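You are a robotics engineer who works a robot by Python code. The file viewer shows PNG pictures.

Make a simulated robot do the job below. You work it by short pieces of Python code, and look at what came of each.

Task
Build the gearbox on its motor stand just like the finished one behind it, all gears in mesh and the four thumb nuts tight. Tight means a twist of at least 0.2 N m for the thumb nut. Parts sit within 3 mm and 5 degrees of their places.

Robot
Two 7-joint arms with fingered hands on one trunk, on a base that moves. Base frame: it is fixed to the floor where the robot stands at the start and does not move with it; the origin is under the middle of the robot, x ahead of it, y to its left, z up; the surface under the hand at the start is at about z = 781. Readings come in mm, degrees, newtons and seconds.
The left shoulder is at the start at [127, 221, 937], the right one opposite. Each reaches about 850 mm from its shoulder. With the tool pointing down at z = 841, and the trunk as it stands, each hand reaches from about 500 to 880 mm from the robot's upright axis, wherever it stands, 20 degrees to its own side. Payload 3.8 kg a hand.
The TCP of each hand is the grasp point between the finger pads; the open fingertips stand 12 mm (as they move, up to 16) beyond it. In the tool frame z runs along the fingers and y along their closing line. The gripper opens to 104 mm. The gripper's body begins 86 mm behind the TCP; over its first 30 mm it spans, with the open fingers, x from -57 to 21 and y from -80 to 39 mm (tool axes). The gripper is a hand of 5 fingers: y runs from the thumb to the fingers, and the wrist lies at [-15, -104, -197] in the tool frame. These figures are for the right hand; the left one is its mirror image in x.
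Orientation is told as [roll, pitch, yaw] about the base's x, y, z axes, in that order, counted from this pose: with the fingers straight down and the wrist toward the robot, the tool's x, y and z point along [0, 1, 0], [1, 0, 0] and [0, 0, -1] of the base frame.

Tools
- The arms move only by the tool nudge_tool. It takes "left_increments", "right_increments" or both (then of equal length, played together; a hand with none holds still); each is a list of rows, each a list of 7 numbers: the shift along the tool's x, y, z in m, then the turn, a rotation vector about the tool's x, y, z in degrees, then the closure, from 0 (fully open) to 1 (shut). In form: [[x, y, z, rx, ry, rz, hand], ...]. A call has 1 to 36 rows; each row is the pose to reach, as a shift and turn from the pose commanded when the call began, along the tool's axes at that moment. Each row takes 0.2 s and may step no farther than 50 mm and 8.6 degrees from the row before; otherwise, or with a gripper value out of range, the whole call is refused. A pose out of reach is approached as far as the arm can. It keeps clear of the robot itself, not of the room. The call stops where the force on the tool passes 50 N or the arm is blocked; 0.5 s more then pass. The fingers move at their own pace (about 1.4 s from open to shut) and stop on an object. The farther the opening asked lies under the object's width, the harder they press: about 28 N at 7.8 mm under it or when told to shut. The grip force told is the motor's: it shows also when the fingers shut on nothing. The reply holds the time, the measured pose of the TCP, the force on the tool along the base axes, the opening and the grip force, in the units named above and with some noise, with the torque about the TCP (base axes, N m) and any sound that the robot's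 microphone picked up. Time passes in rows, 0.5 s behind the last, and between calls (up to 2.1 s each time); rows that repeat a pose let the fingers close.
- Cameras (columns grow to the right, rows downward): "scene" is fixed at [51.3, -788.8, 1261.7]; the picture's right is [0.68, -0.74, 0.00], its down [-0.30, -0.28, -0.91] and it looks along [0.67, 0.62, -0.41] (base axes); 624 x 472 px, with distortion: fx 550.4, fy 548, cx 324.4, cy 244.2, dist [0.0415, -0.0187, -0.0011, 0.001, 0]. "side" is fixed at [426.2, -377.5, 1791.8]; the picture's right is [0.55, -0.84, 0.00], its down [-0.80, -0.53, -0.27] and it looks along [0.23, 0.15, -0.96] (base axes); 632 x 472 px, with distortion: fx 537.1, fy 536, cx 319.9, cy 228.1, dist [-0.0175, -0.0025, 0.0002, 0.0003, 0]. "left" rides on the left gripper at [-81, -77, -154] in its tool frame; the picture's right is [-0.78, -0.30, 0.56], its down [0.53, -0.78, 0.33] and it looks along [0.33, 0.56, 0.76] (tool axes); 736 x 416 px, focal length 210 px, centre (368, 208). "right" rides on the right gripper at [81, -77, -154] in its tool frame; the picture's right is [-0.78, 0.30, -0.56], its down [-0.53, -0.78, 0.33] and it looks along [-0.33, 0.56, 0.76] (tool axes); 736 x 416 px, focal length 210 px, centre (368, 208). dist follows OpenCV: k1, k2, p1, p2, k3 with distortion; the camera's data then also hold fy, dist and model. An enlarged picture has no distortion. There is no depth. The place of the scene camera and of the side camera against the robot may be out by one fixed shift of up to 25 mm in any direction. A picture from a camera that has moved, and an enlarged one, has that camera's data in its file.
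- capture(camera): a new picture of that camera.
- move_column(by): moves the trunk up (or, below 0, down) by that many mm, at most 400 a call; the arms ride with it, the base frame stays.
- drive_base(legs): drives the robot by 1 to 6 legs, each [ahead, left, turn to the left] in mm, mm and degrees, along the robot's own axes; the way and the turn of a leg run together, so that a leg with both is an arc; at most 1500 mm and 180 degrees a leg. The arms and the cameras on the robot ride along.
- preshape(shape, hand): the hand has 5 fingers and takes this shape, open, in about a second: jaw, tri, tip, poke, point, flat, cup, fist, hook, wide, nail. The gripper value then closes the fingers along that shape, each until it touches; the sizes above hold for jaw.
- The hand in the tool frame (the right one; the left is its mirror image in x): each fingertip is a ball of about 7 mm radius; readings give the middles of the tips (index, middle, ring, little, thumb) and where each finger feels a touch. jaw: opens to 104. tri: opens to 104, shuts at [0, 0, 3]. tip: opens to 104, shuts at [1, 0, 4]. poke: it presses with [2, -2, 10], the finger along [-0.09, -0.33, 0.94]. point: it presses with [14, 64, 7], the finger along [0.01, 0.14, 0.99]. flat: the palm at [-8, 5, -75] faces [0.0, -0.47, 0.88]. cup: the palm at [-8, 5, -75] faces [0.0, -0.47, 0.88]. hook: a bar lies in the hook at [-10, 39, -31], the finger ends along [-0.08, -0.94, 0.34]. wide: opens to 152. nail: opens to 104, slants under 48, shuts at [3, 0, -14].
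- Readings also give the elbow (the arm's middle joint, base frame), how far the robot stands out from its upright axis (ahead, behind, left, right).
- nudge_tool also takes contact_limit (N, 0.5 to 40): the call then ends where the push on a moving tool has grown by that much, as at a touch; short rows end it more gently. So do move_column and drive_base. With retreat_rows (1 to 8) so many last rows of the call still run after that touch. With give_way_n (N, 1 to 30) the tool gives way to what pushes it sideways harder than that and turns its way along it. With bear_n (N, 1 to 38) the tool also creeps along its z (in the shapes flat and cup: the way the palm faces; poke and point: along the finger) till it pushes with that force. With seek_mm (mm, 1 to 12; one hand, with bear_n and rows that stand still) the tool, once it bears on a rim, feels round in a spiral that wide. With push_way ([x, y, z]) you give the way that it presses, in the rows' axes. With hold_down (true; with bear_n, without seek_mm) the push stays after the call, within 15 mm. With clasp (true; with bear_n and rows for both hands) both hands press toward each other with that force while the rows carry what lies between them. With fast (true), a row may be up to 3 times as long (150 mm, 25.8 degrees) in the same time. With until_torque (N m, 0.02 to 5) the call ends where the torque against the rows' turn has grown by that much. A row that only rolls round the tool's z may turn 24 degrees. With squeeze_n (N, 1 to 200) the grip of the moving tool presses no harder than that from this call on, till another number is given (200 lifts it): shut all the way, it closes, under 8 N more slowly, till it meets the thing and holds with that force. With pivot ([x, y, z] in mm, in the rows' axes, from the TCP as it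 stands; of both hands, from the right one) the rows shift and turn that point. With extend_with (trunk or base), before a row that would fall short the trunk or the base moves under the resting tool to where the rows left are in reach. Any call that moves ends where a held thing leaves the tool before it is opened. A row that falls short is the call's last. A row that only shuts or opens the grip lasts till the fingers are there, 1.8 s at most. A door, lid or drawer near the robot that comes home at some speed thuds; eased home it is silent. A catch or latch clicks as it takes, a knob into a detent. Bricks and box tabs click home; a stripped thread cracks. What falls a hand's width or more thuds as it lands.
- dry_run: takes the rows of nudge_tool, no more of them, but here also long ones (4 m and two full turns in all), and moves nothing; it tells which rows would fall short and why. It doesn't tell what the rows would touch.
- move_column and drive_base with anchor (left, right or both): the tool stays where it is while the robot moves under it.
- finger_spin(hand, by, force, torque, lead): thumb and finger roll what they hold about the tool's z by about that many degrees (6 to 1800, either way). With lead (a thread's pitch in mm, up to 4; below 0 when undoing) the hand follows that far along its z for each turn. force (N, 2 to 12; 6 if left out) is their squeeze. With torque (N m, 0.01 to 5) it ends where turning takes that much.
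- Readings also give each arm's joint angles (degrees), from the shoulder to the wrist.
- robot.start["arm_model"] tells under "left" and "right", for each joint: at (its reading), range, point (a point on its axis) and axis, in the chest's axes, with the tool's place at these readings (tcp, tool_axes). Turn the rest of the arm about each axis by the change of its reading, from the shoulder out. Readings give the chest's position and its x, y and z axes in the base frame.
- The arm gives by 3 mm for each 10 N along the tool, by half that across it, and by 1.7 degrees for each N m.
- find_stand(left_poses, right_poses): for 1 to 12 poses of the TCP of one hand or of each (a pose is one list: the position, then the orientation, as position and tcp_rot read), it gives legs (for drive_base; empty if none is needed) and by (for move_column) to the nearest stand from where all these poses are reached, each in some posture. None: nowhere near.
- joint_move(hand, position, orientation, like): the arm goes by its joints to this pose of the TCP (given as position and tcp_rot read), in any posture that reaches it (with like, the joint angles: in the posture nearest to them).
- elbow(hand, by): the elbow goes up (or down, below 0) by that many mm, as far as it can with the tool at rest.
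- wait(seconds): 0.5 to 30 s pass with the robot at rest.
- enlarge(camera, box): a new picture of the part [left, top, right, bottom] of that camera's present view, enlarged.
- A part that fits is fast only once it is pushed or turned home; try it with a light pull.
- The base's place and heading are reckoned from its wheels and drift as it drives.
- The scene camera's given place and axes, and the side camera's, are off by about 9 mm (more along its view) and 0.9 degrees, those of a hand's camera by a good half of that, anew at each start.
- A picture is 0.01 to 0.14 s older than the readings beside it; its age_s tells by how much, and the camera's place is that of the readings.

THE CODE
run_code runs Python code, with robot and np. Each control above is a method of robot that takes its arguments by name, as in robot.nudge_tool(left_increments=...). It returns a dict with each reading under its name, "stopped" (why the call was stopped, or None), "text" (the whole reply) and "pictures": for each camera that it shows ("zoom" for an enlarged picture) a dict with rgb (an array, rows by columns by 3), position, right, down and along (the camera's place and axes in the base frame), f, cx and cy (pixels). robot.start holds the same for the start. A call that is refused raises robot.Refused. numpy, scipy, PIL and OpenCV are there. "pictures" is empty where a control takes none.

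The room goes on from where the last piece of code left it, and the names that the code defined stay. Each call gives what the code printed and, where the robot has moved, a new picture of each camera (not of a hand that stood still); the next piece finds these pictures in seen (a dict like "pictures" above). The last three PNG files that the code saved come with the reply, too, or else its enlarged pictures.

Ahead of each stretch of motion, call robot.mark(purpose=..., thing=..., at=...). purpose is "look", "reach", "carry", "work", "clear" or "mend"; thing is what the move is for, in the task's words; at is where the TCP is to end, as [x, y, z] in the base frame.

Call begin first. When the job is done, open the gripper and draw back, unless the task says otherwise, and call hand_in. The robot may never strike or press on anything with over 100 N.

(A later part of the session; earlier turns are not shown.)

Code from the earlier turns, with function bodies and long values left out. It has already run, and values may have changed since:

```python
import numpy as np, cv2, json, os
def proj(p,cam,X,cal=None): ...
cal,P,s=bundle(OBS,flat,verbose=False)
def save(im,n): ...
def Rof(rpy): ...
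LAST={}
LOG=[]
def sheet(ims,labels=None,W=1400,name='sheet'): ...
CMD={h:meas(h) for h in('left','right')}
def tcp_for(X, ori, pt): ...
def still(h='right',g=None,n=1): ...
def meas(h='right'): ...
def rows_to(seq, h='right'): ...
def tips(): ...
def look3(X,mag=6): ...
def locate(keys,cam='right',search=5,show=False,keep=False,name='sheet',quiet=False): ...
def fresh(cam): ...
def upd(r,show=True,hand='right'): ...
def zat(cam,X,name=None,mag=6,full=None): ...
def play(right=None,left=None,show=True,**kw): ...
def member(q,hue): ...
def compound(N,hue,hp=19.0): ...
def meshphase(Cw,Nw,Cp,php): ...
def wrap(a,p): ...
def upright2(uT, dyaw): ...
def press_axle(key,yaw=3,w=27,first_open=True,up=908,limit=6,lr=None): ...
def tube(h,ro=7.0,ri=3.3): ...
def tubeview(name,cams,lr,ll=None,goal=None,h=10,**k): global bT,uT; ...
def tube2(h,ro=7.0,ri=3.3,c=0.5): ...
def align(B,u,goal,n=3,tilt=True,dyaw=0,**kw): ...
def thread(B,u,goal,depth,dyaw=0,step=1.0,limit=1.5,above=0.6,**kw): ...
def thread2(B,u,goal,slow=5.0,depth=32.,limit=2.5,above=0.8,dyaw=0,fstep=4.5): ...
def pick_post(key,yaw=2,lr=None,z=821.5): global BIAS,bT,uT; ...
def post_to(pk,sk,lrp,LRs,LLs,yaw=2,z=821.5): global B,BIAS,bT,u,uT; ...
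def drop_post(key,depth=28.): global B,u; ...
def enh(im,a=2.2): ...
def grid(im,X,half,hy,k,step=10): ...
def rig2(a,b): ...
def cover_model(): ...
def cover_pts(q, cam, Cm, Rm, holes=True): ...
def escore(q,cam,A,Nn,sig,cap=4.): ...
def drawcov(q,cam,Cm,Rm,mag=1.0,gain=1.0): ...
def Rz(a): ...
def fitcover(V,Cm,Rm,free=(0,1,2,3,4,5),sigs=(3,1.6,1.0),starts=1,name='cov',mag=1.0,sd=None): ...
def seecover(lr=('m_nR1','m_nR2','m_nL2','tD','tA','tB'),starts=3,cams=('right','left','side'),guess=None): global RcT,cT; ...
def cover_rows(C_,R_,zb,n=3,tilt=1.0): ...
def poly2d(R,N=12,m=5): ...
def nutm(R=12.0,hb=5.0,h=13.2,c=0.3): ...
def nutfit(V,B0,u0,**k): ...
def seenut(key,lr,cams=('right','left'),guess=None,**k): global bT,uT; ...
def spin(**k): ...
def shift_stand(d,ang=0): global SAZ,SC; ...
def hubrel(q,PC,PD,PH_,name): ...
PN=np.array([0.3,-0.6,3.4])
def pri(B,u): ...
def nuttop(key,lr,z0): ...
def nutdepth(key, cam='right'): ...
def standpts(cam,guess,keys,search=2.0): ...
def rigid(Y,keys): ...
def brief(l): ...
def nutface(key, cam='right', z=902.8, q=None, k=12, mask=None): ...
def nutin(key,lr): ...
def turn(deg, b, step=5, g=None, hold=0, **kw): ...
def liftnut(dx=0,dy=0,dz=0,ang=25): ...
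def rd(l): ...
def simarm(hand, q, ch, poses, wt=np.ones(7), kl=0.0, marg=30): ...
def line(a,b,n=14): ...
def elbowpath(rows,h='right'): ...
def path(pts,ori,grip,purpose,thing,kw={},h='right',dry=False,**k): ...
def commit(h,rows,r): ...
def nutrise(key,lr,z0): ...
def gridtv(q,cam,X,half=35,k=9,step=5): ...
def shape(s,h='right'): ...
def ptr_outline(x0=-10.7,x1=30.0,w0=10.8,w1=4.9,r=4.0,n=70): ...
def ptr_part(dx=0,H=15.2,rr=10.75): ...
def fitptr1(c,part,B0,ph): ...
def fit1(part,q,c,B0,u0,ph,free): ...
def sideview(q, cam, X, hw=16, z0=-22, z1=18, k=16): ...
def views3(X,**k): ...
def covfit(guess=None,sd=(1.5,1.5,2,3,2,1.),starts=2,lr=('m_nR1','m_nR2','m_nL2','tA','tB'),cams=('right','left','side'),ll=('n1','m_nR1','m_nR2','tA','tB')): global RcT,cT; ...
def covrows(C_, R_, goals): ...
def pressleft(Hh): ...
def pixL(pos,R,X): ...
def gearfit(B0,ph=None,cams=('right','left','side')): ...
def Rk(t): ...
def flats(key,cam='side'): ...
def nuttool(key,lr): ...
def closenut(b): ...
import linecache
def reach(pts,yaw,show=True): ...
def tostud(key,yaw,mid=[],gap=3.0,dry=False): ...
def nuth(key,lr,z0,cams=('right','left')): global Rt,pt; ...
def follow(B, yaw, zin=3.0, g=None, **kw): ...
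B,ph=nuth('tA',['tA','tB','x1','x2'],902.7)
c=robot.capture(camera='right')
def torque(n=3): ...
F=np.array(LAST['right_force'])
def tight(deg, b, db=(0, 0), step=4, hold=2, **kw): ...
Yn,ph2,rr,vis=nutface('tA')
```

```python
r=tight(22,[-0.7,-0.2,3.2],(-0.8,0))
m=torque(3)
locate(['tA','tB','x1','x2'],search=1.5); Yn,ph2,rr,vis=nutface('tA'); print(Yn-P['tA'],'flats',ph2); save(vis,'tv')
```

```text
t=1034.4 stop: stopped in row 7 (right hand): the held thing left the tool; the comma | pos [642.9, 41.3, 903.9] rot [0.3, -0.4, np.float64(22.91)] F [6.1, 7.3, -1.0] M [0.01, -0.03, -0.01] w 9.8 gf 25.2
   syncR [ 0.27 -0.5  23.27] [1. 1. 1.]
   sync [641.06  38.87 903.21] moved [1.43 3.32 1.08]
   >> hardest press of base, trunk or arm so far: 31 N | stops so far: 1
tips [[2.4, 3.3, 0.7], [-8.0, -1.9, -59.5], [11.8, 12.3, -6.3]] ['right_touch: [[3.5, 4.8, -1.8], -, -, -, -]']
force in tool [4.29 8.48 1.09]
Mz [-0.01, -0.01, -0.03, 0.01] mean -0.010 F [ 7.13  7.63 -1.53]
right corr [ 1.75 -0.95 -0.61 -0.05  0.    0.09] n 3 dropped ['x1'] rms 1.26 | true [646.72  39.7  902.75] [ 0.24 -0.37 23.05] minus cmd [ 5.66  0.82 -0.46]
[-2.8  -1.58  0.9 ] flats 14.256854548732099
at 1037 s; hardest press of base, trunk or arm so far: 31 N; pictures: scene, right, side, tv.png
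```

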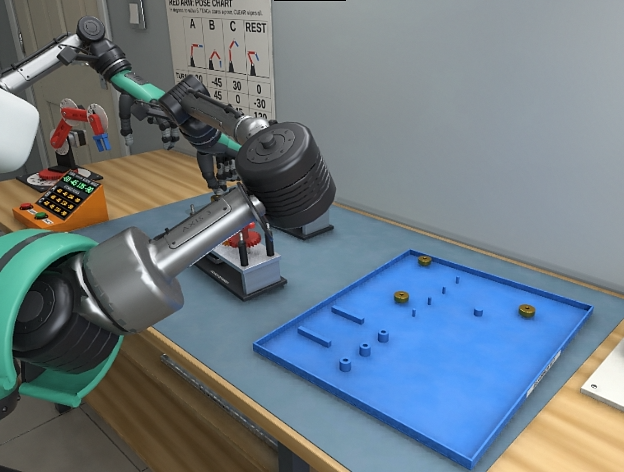

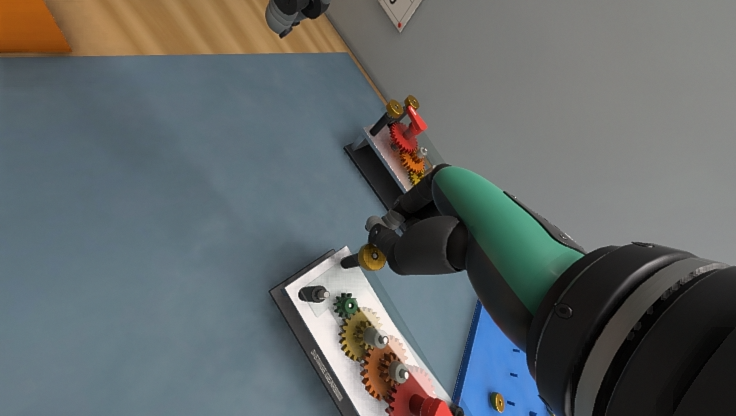

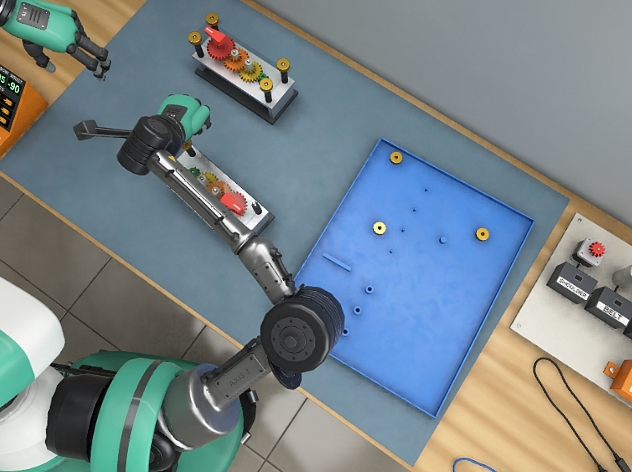

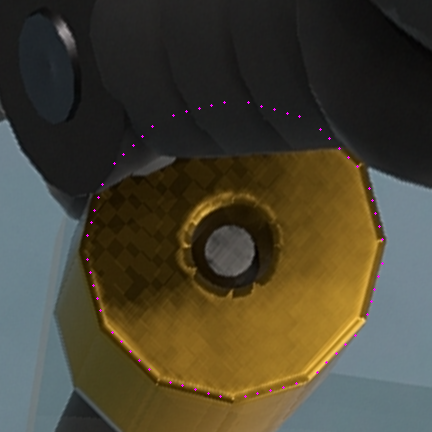

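```python
print(LOG[-5][-900:]); print([l for x in LOG[-8:] for l in x.split('\n') if 'heard' in l])
look3(P['tA'])
locate(['n1','m_nR1','m_nR2'],cam='left',search=2)
G={k:P[k].copy() for k in('tA','tB','tC','tD','x1','x2')}
Yl,ims2=standpts('left',G,['tB','tC','tD','x1'],5.0); print({k:np.round(Yl[k]-P[k],2)[:2] for k in Yl}); sheet(ims2)
```

```text
-94.6, -53.0]
left_elbow: [285.7, 305.3, 1034.8]
right_position: [640.2, 37.2, 901.5]
right_tcp_rot: [0.2, -0.2, 42.5]
right_force: [-0.2, -0.5, -0.5]
right_mean force: [-0.82, 0.35, 0.3]
right_moment: [0.01, -0.03, 0.21]
right_gripper_width: 15.4
right_gripper_force: 26.1
right_shape: tip
right_fingertips: [[2.0, 14.8, 4.0], [-8.0, -1.9, -59.5], [-25.1, -3.9, -65.1], [-36.8, -6.6, -70.0], [-1.3, -16.5, 1.9]]
right_touch: [[1.2, 11.0, 3.9], -, -, -, [-0.7, -12.2, 2.5]]
right_joint angles: [-27.0, 126.0, 74.3, 106.4, 93.7, -67.6, 36.7]
right_elbow: [471.9, -353.4, 1041.4]
trunk travel left (down, up): [-44.0, 413.0]
robot x, y, heading: [21.9, -77.0, 25.0]
stands out: [739.0, 360.0, 337.0, 513.0]
chest position: [107.7, -35.6, 943.8]
chest axes: [[0.8174, 0.3832, -0.4302], [-0.4245, 0.9054, 0.0001], [0.3896, 0.1825, 0.9027]]
hardest press of base, trunk or arm so far: 31 N
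stops so far: 1
[]
left corr [-0.25  0.04 -0.82 -0.03  0.05  0.11] n 3 dropped [] rms 0.78
{'tB': array([-5.1 ,  3.32]), 'tC': array([-5.  , -0.36]), 'tD': array([-5.08,  1.57]), 'x1': array([-5.13, -2.06])}
at 1041 s; hardest press of base, trunk or arm so far: 31 N; pictures: look.png, sheet.png
```

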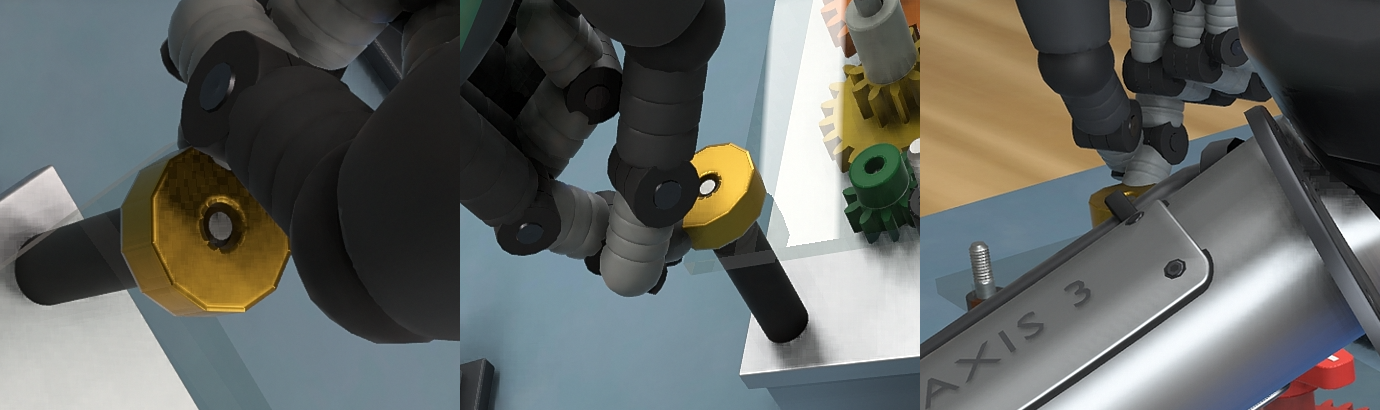

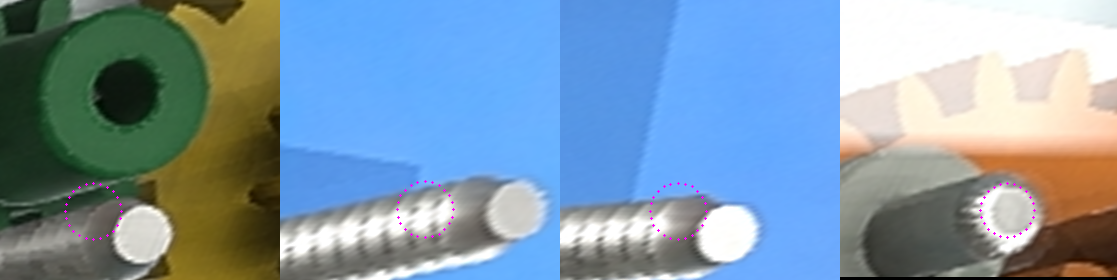

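```python
print([l for l in LOG[-4].split('\n') if l.startswith('stopped')])
G={k:P[k]+[-8,0,0] for k in('tA','tB','tC','tD','x1','x2')}
Yl,ims2=standpts('left',G,['tB','tC','tD','x1'],4.0); print({k:np.round(Yl[k]-P[k],2)[:2] for k in Yl})
q=zat('left',[605,0,820],mag=3.0); im=q['rgb'].copy()
for k in('cA','cB','cC','cD','tB','tC','tD'):
    u_,v_=proj(q,'left',P[k]); cv2.circle(im,(int(u_),int(v_)),3,(255,0,255),-1)
save(im,'t1')
fresh('scene'); q=zat('scene',[595,-90,820],mag=5); im=q['rgb'].copy()
for k in('cA','cB','cC','cD','tB','tC','tD'):
    u_,v_=proj(q,'scene',P[k]); cv2.circle(im,(int(u_),int(v_)),3,(255,0,255),-1)
save(im,'t2')
```

```text
['stopped in row 7 (right hand): the held thing left the tool; the commanded pose is now the measured one']
{'tB': array([-6.84, -0.21]), 'tC': array([-7.36,  2.49]), 'tD': array([-6.7 , -1.97]), 'x1': array([-5.63, -2.66])}
at 1044 s; hardest press of base, trunk or arm so far: 31 N; pictures: t1.png, t2.png
```

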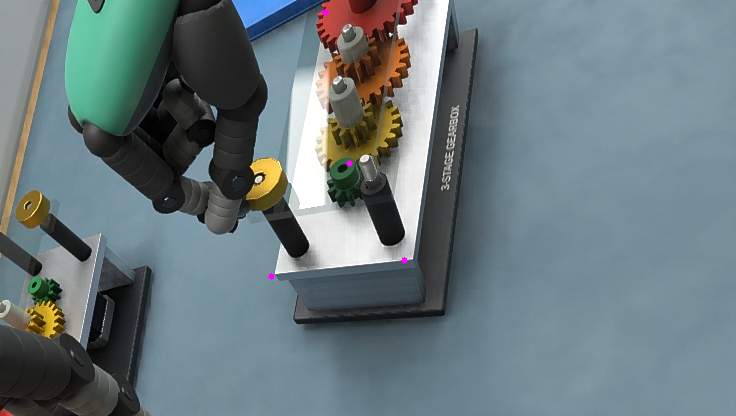

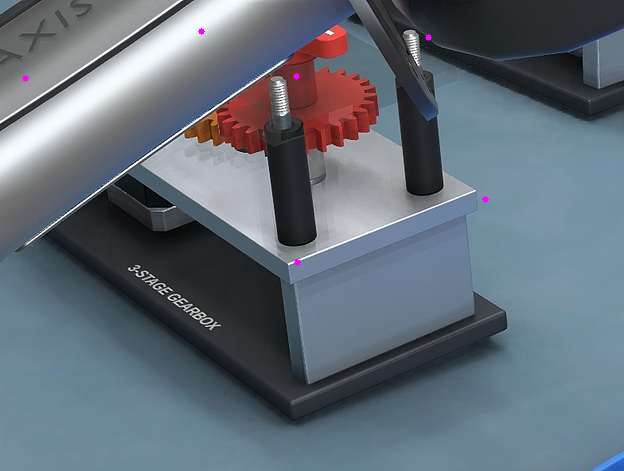

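```python
p0,Rc=CMD['right']
robot.mark(purpose='mend',thing='motor stand',at=(p0+[12,2,-3.8]).tolist())
ts=[0.07,0.17,0.29,0.41,0.53,0.64,0.74,0.82,0.89,0.95,1.0]
seq=[(p0+np.array([8.5,-1.2,-3.9])*t,Rc,1.0) for t in ts]
pe=seq[-1][0]
seq+=[(pe+np.array([0.75,0.55,0])*k,Rc,1.0) for k in(0.6,1.2,1.9,2.7,3.6)]
seq+=[seq[-1]]*2
r=play(right=rows_to(seq)); tips()
locate(['n1','m_nR1','m_nR2'],cam='left',search=2)
G={k:P[k].copy() for k in('tA','tB','tC','tD','x1','x2')}
Yl,ims2=standpts('left',G,['tB','tC','tD','x1'],3.5); print({k:np.round(Yl[k]-P[k],2)[:2] for k in Yl}); sheet(ims2)
look3(P['tA'])
```

```text
t=1047.8 stop:  | pos [652.3, 39.1, 900.2] rot [0.3, -0.3, np.float64(23.11)] F [2.1, 1.1, 1.6] M [0.03, -0.02, -0.01] w 0.0 gf 26.4
   >> hardest press of base, trunk or arm so far: 31 N | stops so far: 1
tips [[0.7, 7.4, 3.6], [-7.0, -3.1, -47.1], [10.3, 6.8, -1.1]] ['right_mean force: [1.44, 2.37, -0.46]']
left corr [-0.39 -0.09 -0.71 -0.14  0.04  0.08] n 3 dropped [] rms 0.99
{'tB': array([-0.01, -0.48]), 'tC': array([ 0.65, -1.15]), 'tD': array([ 0.46, -1.47]), 'x1': array([ 0.35, -0.23])}
at 1048 s; hardest press of base, trunk or arm so far: 31 N; pictures: scene, right, side, sheet.png, look.png
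```

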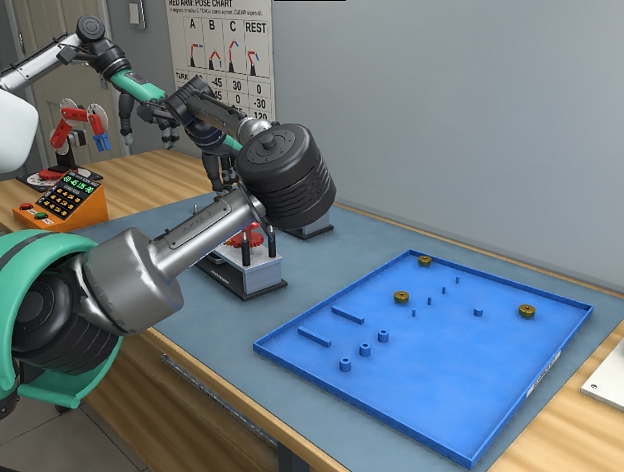

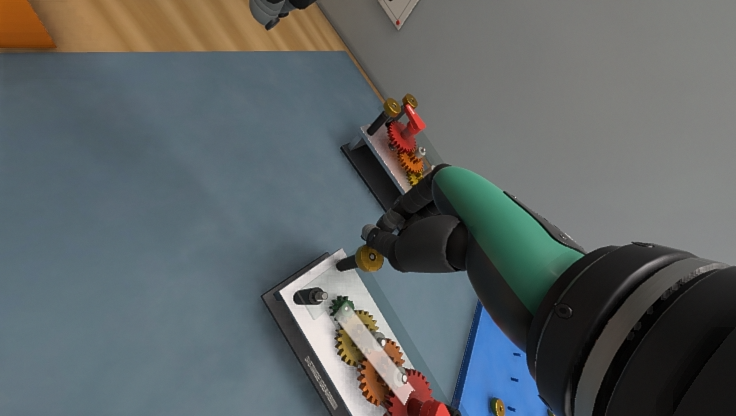

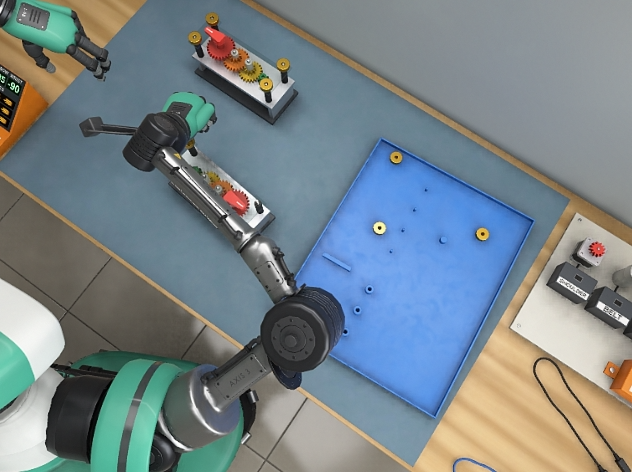

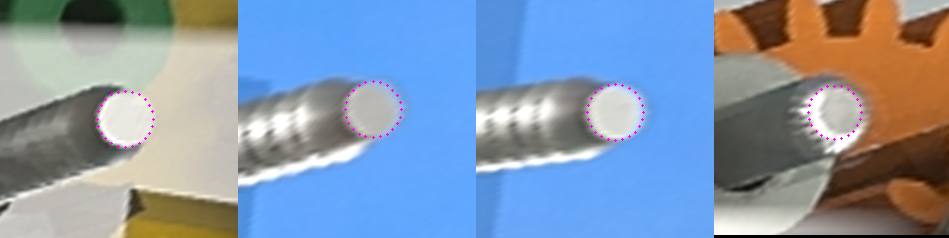

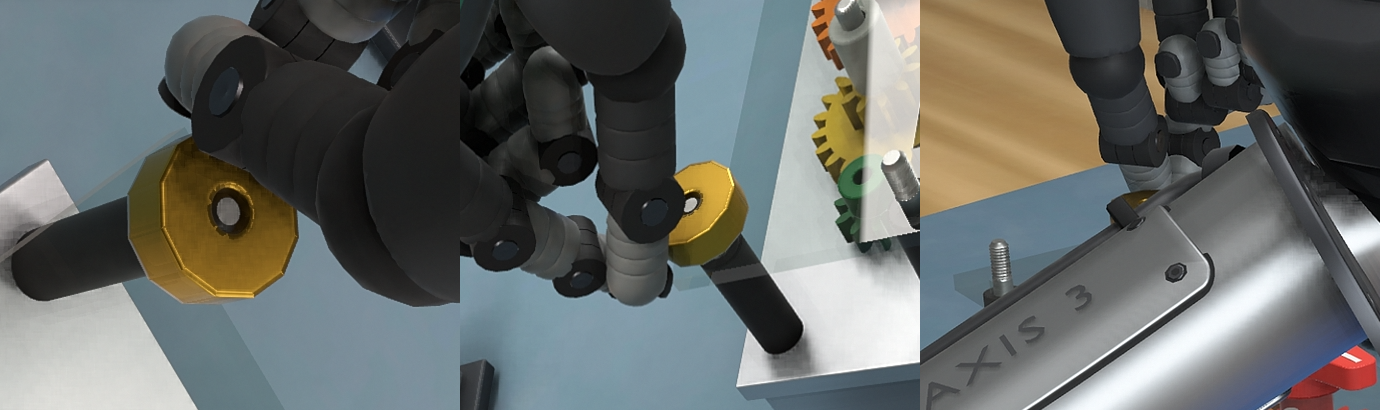

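```python
p0,Rc=CMD['right']
robot.mark(purpose='clear',thing='thumb nut',at=[641,35,920])
seq=[(p0+[1.2,1.2,0.8],Rc,1.0),(p0+[2.0,2.2,4],Rc,1.0),(p0+[2.0,2.2,9],Rc,1.0),(p0+[1,1,15],Rc,1.0),(p0+[-3,-1,20],Rc,0.8),(p0+[-7,-3,21],Rc,0.62),(p0+[-10.5,-5,21],Rc,0.62),(p0+[-11.5,-5.3,21],Rc,0.62)]
r=play(right=rows_to(seq)); tips()
locate(['tA','tB','x1','x2','m_nL2'],search=2,show=True)
Yn,ph2,rr,vis=nutface('tA'); print(Yn-P['tA'],'flats',ph2); save(vis,'tv')
B,ph=nuth('tA',['tA','tB','x1','x2'],902.7)
```

```text
t=1050.5 stop:  | pos [640.9, 35.4, 920.9] rot [0.2, -0.3, np.float64(23.31)] F [-0.6, 0.0, -0.9] M [-0.01, -0.01, -0.01] w 38.3 gf 0.1
   >> hardest press of base, trunk or arm so far: 31 N | stops so far: 1
tips [[-0.7, 25.7, 3.9], [-8.8, -4.0, -47.3], [0.0, -28.1, 2.3]] []
right corr [ 0.05  0.21  0.35 -0.04  0.04 -0.01] n 4 dropped ['tB'] rms 0.43 | true [641.37  34.28 920.34] [ 0.11 -0.33 23.09] minus cmd [ 0.61 -0.08  0.03]
[ 0.16 -0.23  0.9 ] flats 16.446036584387908
nut top z 902.56 off stud [-0.02 -0.08] phase 19.7 in tool [ 0.44 -0.83 21.94] true tcp [641.29  34.34 920.5 ] yaw 23.1
at 1051 s; hardest press of base, trunk or arm so far: 31 N; pictures: scene, right, side, sheet.png, tv.png, fit.png
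```

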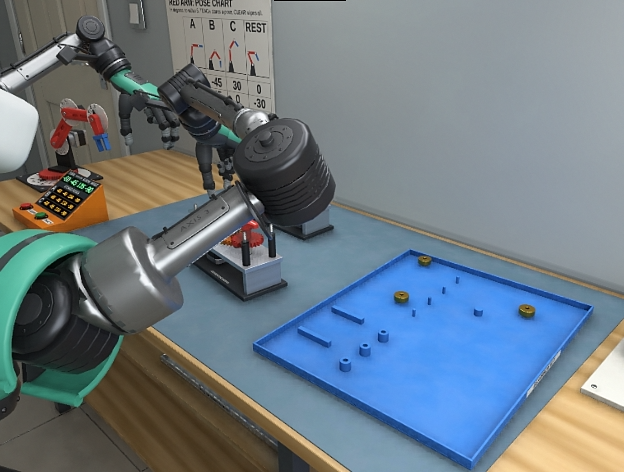

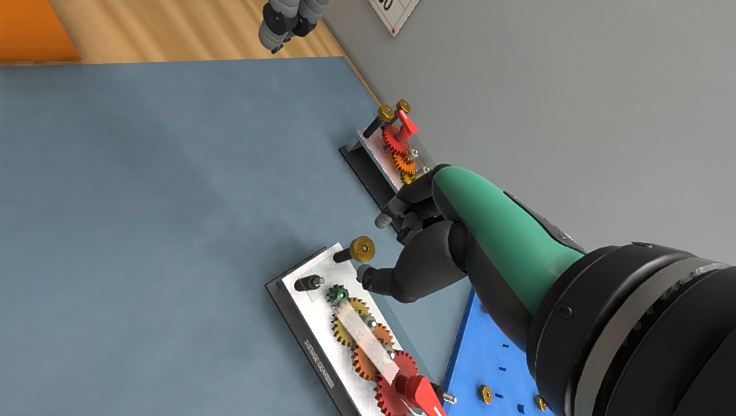

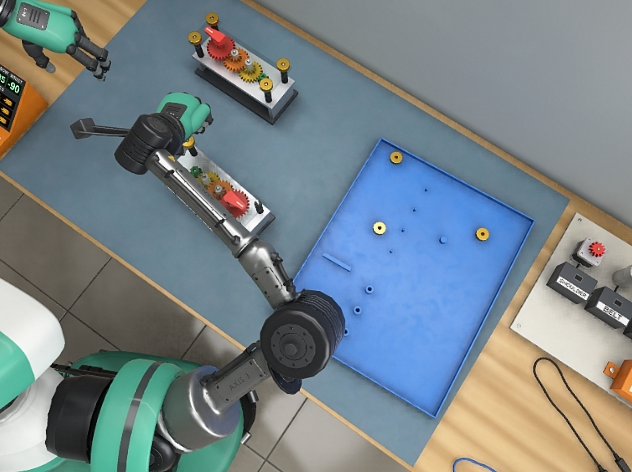

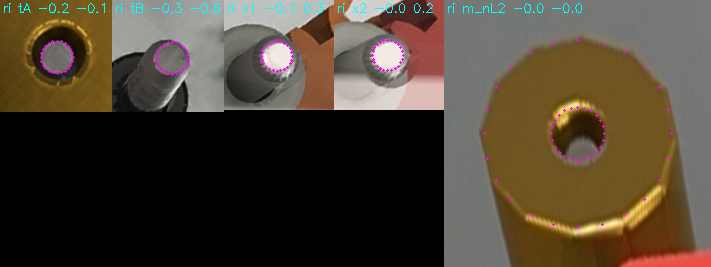

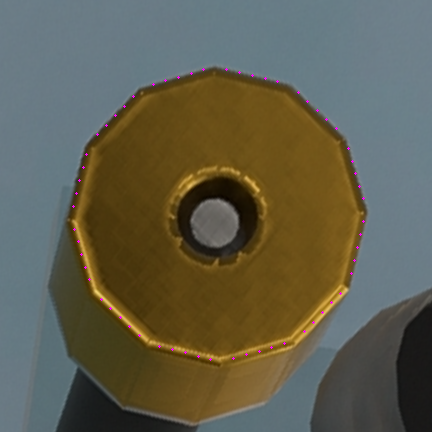

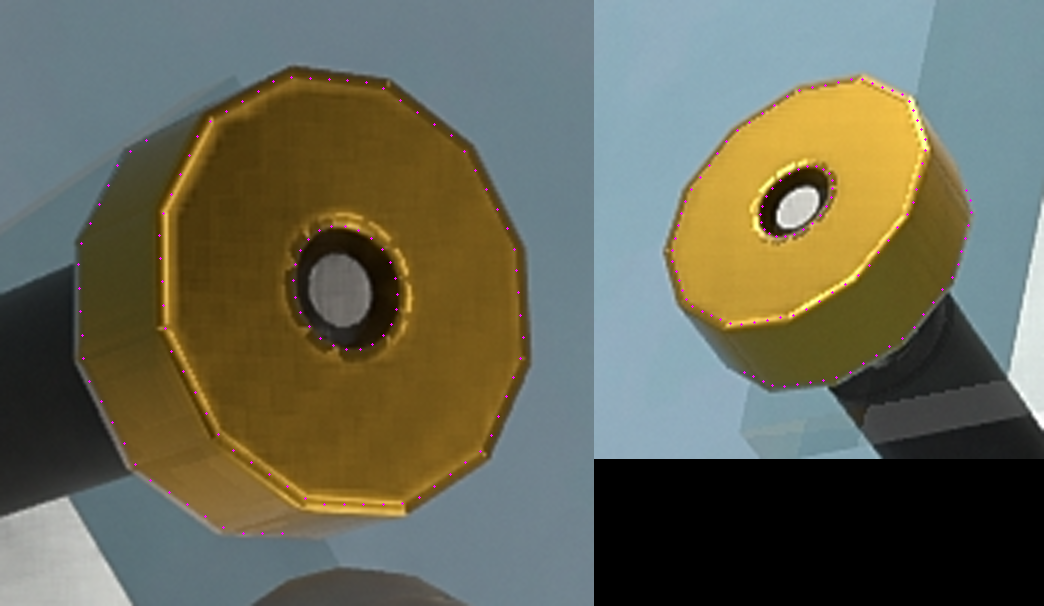

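```python
for i,l in enumerate(LOG):
    if 'fingers rolled' in l:
        print(i,brief(l)[:150],'|',' | '.join(x for x in l.split('\n') if any(x.startswith(s) for s in('fingers rolled','strokes','stopped','heard','tool went','the ')) or 'N m' in x))
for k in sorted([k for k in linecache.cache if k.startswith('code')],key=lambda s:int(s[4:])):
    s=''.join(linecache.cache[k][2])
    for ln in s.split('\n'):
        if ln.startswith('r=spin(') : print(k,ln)
```

```text
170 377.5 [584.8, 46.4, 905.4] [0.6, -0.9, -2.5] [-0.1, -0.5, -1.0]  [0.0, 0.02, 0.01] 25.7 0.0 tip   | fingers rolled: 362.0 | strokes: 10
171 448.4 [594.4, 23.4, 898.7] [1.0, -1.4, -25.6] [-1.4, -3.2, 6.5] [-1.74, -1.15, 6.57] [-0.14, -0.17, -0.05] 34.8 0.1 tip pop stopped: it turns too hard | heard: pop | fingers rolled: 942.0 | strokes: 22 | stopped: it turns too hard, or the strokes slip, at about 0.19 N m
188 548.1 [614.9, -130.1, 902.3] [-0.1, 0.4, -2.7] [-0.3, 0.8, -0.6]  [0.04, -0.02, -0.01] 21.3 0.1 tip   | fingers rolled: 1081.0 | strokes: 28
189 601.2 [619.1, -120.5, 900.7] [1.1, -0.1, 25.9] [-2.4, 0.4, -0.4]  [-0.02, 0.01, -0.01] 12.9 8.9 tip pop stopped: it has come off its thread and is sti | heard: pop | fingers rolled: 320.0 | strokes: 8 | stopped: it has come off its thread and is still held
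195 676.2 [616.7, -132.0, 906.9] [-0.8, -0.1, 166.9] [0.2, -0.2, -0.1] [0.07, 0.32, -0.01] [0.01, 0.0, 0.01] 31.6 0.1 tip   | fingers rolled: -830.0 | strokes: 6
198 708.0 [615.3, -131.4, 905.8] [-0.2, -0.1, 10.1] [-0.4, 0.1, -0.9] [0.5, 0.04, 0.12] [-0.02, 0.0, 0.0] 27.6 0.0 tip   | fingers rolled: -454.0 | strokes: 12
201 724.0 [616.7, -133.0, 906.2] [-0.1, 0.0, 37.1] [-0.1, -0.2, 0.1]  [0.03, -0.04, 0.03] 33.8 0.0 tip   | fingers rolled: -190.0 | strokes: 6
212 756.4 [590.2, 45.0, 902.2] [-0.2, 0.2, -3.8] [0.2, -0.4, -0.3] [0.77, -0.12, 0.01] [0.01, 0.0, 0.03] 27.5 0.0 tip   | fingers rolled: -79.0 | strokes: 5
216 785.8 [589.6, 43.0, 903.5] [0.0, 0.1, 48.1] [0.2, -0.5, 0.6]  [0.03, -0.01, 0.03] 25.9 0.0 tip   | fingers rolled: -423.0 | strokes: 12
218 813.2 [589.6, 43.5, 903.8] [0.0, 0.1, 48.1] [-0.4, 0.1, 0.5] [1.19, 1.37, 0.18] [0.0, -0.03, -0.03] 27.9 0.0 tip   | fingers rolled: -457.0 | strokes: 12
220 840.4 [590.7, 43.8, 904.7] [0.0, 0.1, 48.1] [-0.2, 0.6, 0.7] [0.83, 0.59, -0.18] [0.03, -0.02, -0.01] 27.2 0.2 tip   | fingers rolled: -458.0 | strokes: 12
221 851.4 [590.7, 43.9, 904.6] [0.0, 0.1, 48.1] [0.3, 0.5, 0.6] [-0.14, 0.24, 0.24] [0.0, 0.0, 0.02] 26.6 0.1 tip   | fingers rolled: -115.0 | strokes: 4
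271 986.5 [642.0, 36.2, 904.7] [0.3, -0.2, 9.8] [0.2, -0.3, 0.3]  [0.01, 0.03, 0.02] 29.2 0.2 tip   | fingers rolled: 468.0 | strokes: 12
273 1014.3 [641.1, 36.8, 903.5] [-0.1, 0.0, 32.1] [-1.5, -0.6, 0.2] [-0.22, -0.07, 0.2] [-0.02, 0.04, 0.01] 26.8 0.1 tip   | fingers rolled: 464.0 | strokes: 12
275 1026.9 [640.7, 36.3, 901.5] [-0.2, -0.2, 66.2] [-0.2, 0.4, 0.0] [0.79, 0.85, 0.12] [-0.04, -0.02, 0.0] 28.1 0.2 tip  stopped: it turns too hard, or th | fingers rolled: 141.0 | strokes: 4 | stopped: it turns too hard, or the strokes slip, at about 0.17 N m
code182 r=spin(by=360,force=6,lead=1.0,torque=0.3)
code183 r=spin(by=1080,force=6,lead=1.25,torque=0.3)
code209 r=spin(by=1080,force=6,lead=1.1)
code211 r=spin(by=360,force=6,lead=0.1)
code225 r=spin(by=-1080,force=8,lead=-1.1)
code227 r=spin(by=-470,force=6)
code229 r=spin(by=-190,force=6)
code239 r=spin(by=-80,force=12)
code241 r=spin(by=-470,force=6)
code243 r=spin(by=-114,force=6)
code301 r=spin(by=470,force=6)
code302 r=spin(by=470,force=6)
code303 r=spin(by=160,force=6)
at 1051 s; hardest press of base, trunk or arm so far: 31 N; pictures: none, as the robot has not moved
```

```python
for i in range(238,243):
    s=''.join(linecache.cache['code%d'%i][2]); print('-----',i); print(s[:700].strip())
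for i in list(range(190,196))+list(range(210,217))+list(range(275,285)):
    d=dict(x.split(': ',1) for x in LOG[i].split('\n') if ': ' in x); ft=eval(d['right_fingertips']); print(i,brief(LOG[i])[:130],ft[0],ft[4],d.get('right_touch'))
```

```text
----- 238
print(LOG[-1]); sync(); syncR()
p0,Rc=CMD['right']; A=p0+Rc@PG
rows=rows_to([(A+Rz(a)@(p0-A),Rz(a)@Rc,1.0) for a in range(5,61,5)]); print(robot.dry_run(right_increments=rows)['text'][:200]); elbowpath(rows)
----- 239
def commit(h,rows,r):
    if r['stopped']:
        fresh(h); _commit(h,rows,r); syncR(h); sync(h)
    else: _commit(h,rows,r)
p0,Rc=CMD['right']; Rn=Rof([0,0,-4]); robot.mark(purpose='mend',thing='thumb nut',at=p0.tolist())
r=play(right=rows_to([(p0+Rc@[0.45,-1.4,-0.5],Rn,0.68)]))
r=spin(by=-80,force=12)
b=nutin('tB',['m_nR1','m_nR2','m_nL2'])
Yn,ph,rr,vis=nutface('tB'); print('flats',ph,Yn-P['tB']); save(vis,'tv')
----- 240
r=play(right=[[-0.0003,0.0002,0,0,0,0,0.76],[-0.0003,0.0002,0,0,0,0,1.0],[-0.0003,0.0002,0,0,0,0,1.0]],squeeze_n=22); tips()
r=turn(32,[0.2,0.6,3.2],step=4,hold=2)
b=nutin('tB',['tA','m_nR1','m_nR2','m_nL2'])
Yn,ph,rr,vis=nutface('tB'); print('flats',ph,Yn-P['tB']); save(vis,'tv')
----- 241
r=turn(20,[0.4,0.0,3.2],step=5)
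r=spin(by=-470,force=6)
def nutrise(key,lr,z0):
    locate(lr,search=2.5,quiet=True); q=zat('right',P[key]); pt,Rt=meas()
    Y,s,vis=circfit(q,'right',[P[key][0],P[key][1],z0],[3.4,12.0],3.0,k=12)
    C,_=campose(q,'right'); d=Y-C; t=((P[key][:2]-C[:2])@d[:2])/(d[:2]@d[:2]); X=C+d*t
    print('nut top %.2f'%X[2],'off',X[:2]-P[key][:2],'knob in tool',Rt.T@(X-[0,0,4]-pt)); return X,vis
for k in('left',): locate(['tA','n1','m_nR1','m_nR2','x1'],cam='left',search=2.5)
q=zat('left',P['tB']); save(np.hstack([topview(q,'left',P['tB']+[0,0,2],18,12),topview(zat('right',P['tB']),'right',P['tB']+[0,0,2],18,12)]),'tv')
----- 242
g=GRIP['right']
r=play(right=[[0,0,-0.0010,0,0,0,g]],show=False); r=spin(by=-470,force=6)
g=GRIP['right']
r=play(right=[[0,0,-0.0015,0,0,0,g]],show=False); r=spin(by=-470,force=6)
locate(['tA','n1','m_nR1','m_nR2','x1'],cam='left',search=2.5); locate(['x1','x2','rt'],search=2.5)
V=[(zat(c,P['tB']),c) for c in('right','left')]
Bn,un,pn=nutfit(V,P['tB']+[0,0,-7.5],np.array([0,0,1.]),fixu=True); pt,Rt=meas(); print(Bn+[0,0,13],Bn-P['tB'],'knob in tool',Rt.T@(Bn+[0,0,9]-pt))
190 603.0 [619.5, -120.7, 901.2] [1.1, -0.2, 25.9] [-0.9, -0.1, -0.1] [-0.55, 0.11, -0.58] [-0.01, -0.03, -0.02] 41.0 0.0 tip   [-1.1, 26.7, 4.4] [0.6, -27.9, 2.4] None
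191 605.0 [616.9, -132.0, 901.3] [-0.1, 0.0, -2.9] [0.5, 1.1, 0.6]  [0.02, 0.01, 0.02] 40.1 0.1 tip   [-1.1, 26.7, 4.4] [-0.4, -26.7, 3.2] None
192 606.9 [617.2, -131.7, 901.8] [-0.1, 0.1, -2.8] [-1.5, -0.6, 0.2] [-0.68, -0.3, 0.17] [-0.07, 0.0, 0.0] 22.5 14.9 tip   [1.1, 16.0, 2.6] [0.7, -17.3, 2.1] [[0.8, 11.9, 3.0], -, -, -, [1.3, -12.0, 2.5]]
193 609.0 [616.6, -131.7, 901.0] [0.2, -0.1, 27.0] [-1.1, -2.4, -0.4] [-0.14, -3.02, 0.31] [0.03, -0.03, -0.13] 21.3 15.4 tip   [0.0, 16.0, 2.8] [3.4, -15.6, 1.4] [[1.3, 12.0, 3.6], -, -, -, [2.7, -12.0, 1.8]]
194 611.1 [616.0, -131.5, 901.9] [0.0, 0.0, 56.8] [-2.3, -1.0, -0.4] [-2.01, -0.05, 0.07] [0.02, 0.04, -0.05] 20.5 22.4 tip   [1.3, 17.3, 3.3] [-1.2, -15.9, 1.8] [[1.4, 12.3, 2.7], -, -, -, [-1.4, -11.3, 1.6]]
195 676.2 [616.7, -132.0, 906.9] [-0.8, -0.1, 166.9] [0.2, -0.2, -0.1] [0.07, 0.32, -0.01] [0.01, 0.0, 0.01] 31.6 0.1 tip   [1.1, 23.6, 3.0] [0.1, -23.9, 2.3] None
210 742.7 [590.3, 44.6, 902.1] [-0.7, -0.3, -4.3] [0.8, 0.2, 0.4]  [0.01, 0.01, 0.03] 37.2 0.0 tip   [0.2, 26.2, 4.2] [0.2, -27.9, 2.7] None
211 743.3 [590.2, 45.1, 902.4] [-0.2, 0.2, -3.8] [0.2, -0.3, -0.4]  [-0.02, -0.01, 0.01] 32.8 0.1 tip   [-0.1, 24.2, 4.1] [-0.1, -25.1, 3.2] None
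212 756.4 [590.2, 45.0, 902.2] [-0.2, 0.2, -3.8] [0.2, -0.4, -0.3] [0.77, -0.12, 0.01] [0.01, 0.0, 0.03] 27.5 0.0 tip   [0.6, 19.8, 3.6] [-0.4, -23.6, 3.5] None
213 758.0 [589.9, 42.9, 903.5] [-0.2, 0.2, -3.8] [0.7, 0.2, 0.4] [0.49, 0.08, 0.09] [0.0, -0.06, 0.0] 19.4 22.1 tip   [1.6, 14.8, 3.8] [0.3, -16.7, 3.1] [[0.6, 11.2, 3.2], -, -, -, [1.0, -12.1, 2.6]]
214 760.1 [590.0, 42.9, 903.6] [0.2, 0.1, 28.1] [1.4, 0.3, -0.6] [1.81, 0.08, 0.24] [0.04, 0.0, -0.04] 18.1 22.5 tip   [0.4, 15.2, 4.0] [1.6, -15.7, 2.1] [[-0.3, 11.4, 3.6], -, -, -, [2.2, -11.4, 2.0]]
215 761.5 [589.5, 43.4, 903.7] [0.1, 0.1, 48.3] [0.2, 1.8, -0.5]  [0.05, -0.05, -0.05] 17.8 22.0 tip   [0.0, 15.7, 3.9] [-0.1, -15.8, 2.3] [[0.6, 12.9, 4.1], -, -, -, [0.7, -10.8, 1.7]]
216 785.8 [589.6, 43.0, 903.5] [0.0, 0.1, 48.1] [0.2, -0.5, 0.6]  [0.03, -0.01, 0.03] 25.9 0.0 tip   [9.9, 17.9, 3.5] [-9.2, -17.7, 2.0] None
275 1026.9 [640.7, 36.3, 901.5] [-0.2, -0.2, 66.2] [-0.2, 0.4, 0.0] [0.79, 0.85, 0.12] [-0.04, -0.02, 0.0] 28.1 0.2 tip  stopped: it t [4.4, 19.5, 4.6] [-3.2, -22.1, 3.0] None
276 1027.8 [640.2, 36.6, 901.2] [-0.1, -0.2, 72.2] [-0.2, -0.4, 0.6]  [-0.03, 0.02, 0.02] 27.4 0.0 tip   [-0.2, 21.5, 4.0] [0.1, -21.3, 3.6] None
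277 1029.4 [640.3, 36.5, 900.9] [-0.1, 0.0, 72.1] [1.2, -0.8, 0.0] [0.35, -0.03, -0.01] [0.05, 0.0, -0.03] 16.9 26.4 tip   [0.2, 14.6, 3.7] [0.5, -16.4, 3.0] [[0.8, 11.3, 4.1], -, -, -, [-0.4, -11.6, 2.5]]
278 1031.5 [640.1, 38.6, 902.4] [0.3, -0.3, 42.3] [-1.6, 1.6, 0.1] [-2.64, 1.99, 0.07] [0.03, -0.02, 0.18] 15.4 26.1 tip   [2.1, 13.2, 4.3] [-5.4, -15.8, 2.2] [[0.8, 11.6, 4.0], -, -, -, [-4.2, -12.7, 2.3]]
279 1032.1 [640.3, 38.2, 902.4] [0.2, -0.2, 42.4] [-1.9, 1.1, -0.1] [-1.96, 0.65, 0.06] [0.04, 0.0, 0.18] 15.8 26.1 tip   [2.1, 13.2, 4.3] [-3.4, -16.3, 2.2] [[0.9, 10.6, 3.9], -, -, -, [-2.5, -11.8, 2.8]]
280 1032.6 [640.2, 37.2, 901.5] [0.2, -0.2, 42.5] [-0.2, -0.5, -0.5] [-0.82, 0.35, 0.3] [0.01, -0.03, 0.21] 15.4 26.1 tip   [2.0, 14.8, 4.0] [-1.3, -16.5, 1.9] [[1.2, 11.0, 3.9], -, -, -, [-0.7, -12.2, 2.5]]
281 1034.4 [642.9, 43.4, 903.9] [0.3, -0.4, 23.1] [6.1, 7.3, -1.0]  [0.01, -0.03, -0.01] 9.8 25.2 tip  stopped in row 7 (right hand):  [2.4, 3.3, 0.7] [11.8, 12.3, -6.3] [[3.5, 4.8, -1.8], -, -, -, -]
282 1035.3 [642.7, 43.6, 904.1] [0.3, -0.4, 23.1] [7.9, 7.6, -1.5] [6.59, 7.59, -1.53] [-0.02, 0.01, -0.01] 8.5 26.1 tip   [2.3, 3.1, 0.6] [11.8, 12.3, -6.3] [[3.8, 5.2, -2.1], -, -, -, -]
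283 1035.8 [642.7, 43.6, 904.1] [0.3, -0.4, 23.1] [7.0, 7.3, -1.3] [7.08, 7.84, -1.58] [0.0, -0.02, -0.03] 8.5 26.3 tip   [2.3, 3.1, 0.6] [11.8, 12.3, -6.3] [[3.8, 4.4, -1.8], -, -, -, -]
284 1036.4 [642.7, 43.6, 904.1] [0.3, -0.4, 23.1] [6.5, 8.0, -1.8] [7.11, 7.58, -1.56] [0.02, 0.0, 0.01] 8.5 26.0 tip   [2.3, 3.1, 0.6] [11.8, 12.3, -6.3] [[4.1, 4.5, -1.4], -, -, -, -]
at 1051 s; hardest press of base, trunk or arm so far: 31 N; pictures: none, as the robot has not moved
```

```python
FL={'tA':16.4}
def tonut(k,yaw,mid,dry=False):
    p0=CMD['right'][0]; Rn=Rof([0,0,yaw]); t1=tcp_for([*P[k][:2],794.8],Rn,PN)-[1.1,-0.5,0.0]
    return path(mid+[[t1[0],t1[1],860],t1],Rn,0.61,'reach','thumb nut',ospan=(.15,.8),acc=8,blend=30,dry=dry)
p0=CMD['right'][0]
r=tonut('n3',14.5,[[p0[0]+8,p0[1]-8,950],[700,-190,940]])
b,vis=nuttool('n3',['n1','n3','n4']); save(vis,'tv')
```

```text
elbow: nearest the table [ 341. -491.  888.] gap 112 | end [ 341. -491.  888.] q [-19.  77.  63. 105.  76. -74.  14.] margin 16
t=1054.3 stop:  | pos [721.0, -329.6, 799.4] rot [0.1, -0.1, np.float64(14.31)] F [0.8, -1.1, 0.4] M [0.0, 0.02, -0.02] w 39.9 gf 0.0
   >> hardest press of base, trunk or arm so far: 31 N | stops so far: 1
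tips [[0.9, 27.1, 4.4], [-8.8, -4.0, -47.3], [0.0, -28.1, 2.3]] []
elbow [341.2, -491.8, 887.8]
nut in tool [ 0.1  -0.25  2.67] at [ 722.13 -330.98  798.7 ] tcp minus cmd [ 0.58 -0.26 -0.73]
at 1054 s; hardest press of base, trunk or arm so far: 31 N; pictures: scene, right, side, tv.png
```

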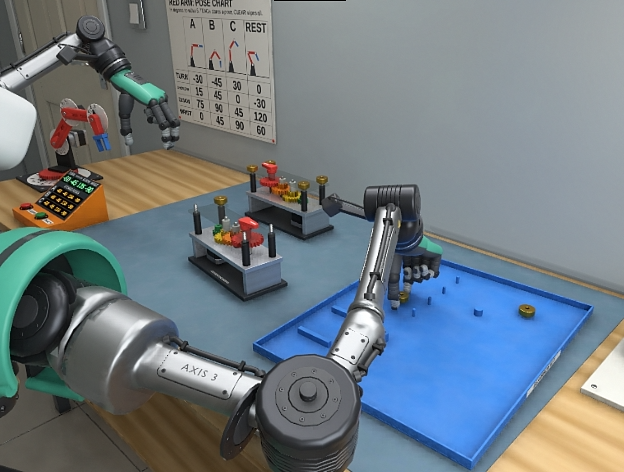

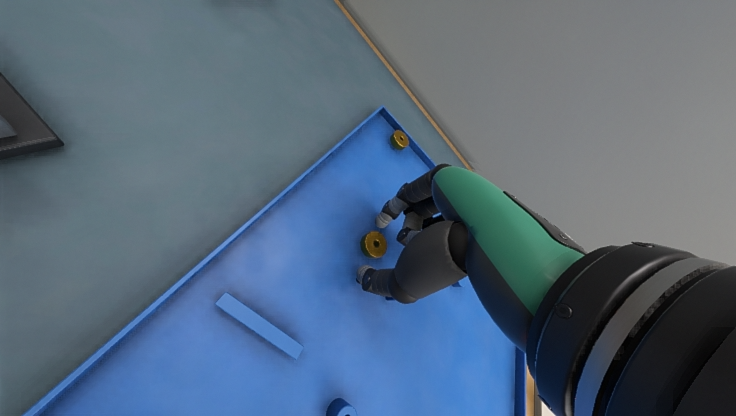

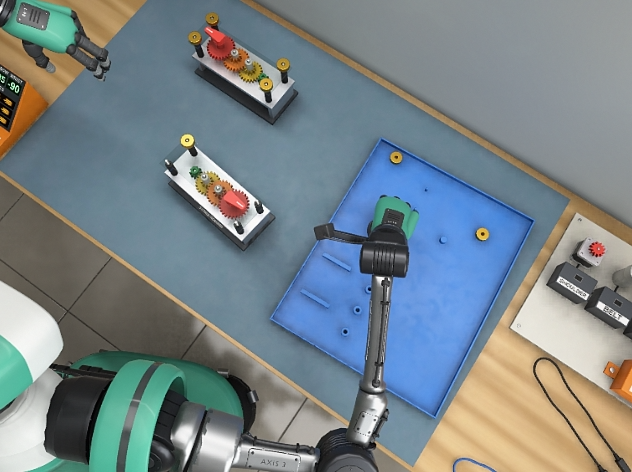

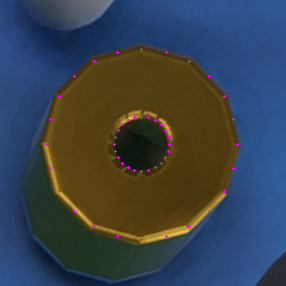

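```python
b[2]=3.2
r=closenut(b)
assert 17<r['right_gripper_width']<25
bT=np.array([0.3,-0.6,12.4]); uT=np.array([0,0,-1.])
r=tostud('tB',20,mid=[[690,-150,950],[625,0,952]])
lrB=['tA','tC','tD','x1','x2','m_nL2','m_nR1','m_nR2']
locate(lrB,search=3,show=True); pt,Rt=meas()
B,u=seenut('tB',lrB,prior=pri)
```

```text
t=1056.1 stop:  | pos [721.0, -329.7, 799.6] rot [0.1, -0.1, np.float64(14.31)] F [-0.4, -0.6, -0.3] M [-0.03, 0.01, 0.0] w 19.4 gf 6.6
   >> hardest press of base, trunk or arm so far: 31 N | stops so far: 1
tips [[0.9, 15.0, 3.8], [-9.3, -3.0, -50.9], [-0.1, -19.0, 3.1]] ['right_mean force: [0.1, -0.08, 0.05]', 'right_touch: [[1.4, 9.8, 3.6], -, -, -, [0.0, -12.9, 3.2]]']
elbow: nearest the table [ 340. -492.  888.] gap 112 | end [ 456. -331. 1085.] q [-17. 133.  70. 114.  90. -78.  70.] margin 13
t=1060.2 stop:  | pos [588.6, 41.9, 916.4] rot [-0.2, 0.1, np.float64(19.81)] F [0.5, 0.8, -0.4] M [-0.02, 0.0, -0.01] w 18.0 gf 5.5
   >> hardest press of base, trunk or arm so far: 31 N | stops so far: 1
tips [[0.9, 15.0, 3.8], [-10.0, -1.6, -58.9], [0.8, -19.2, 3.7]] ['right_touch: [[0.9, 10.4, 4.5], -, -, -, [0.3, -12.8, 2.6]]']
elbow [463.2, -330.4, 1076.4]
right corr [-0.11 -0.28  0.29  0.05 -0.07  0.04] n 6 dropped ['tA', 'x1'] rms 0.76 | true [590.45  41.09 916.39] [-0.1   0.04 19.79] minus cmd [ 1.5  -1.43 -0.62]
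right corr [-0.12 -0.19  0.42  0.05 -0.05  0.06] n 5 dropped ['tA', 'x1', 'm_nR1'] rms 0.49 | true [590.38  41.2  916.47] [-0.09  0.06 19.8 ] minus cmd [ 1.43 -1.32 -0.54]
nut bottom minus stud tip [-1.05 -1.16  2.23] top z 917.14 u [-0.9   1.46 99.99] phase 27.6 tool [ 0.53 -2.19 12.33] [  1.51  -0.46 -99.99]
at 1060 s; hardest press of base, trunk or arm so far: 31 N; pictures: scene, right, side, sheet.png, fit.png
```

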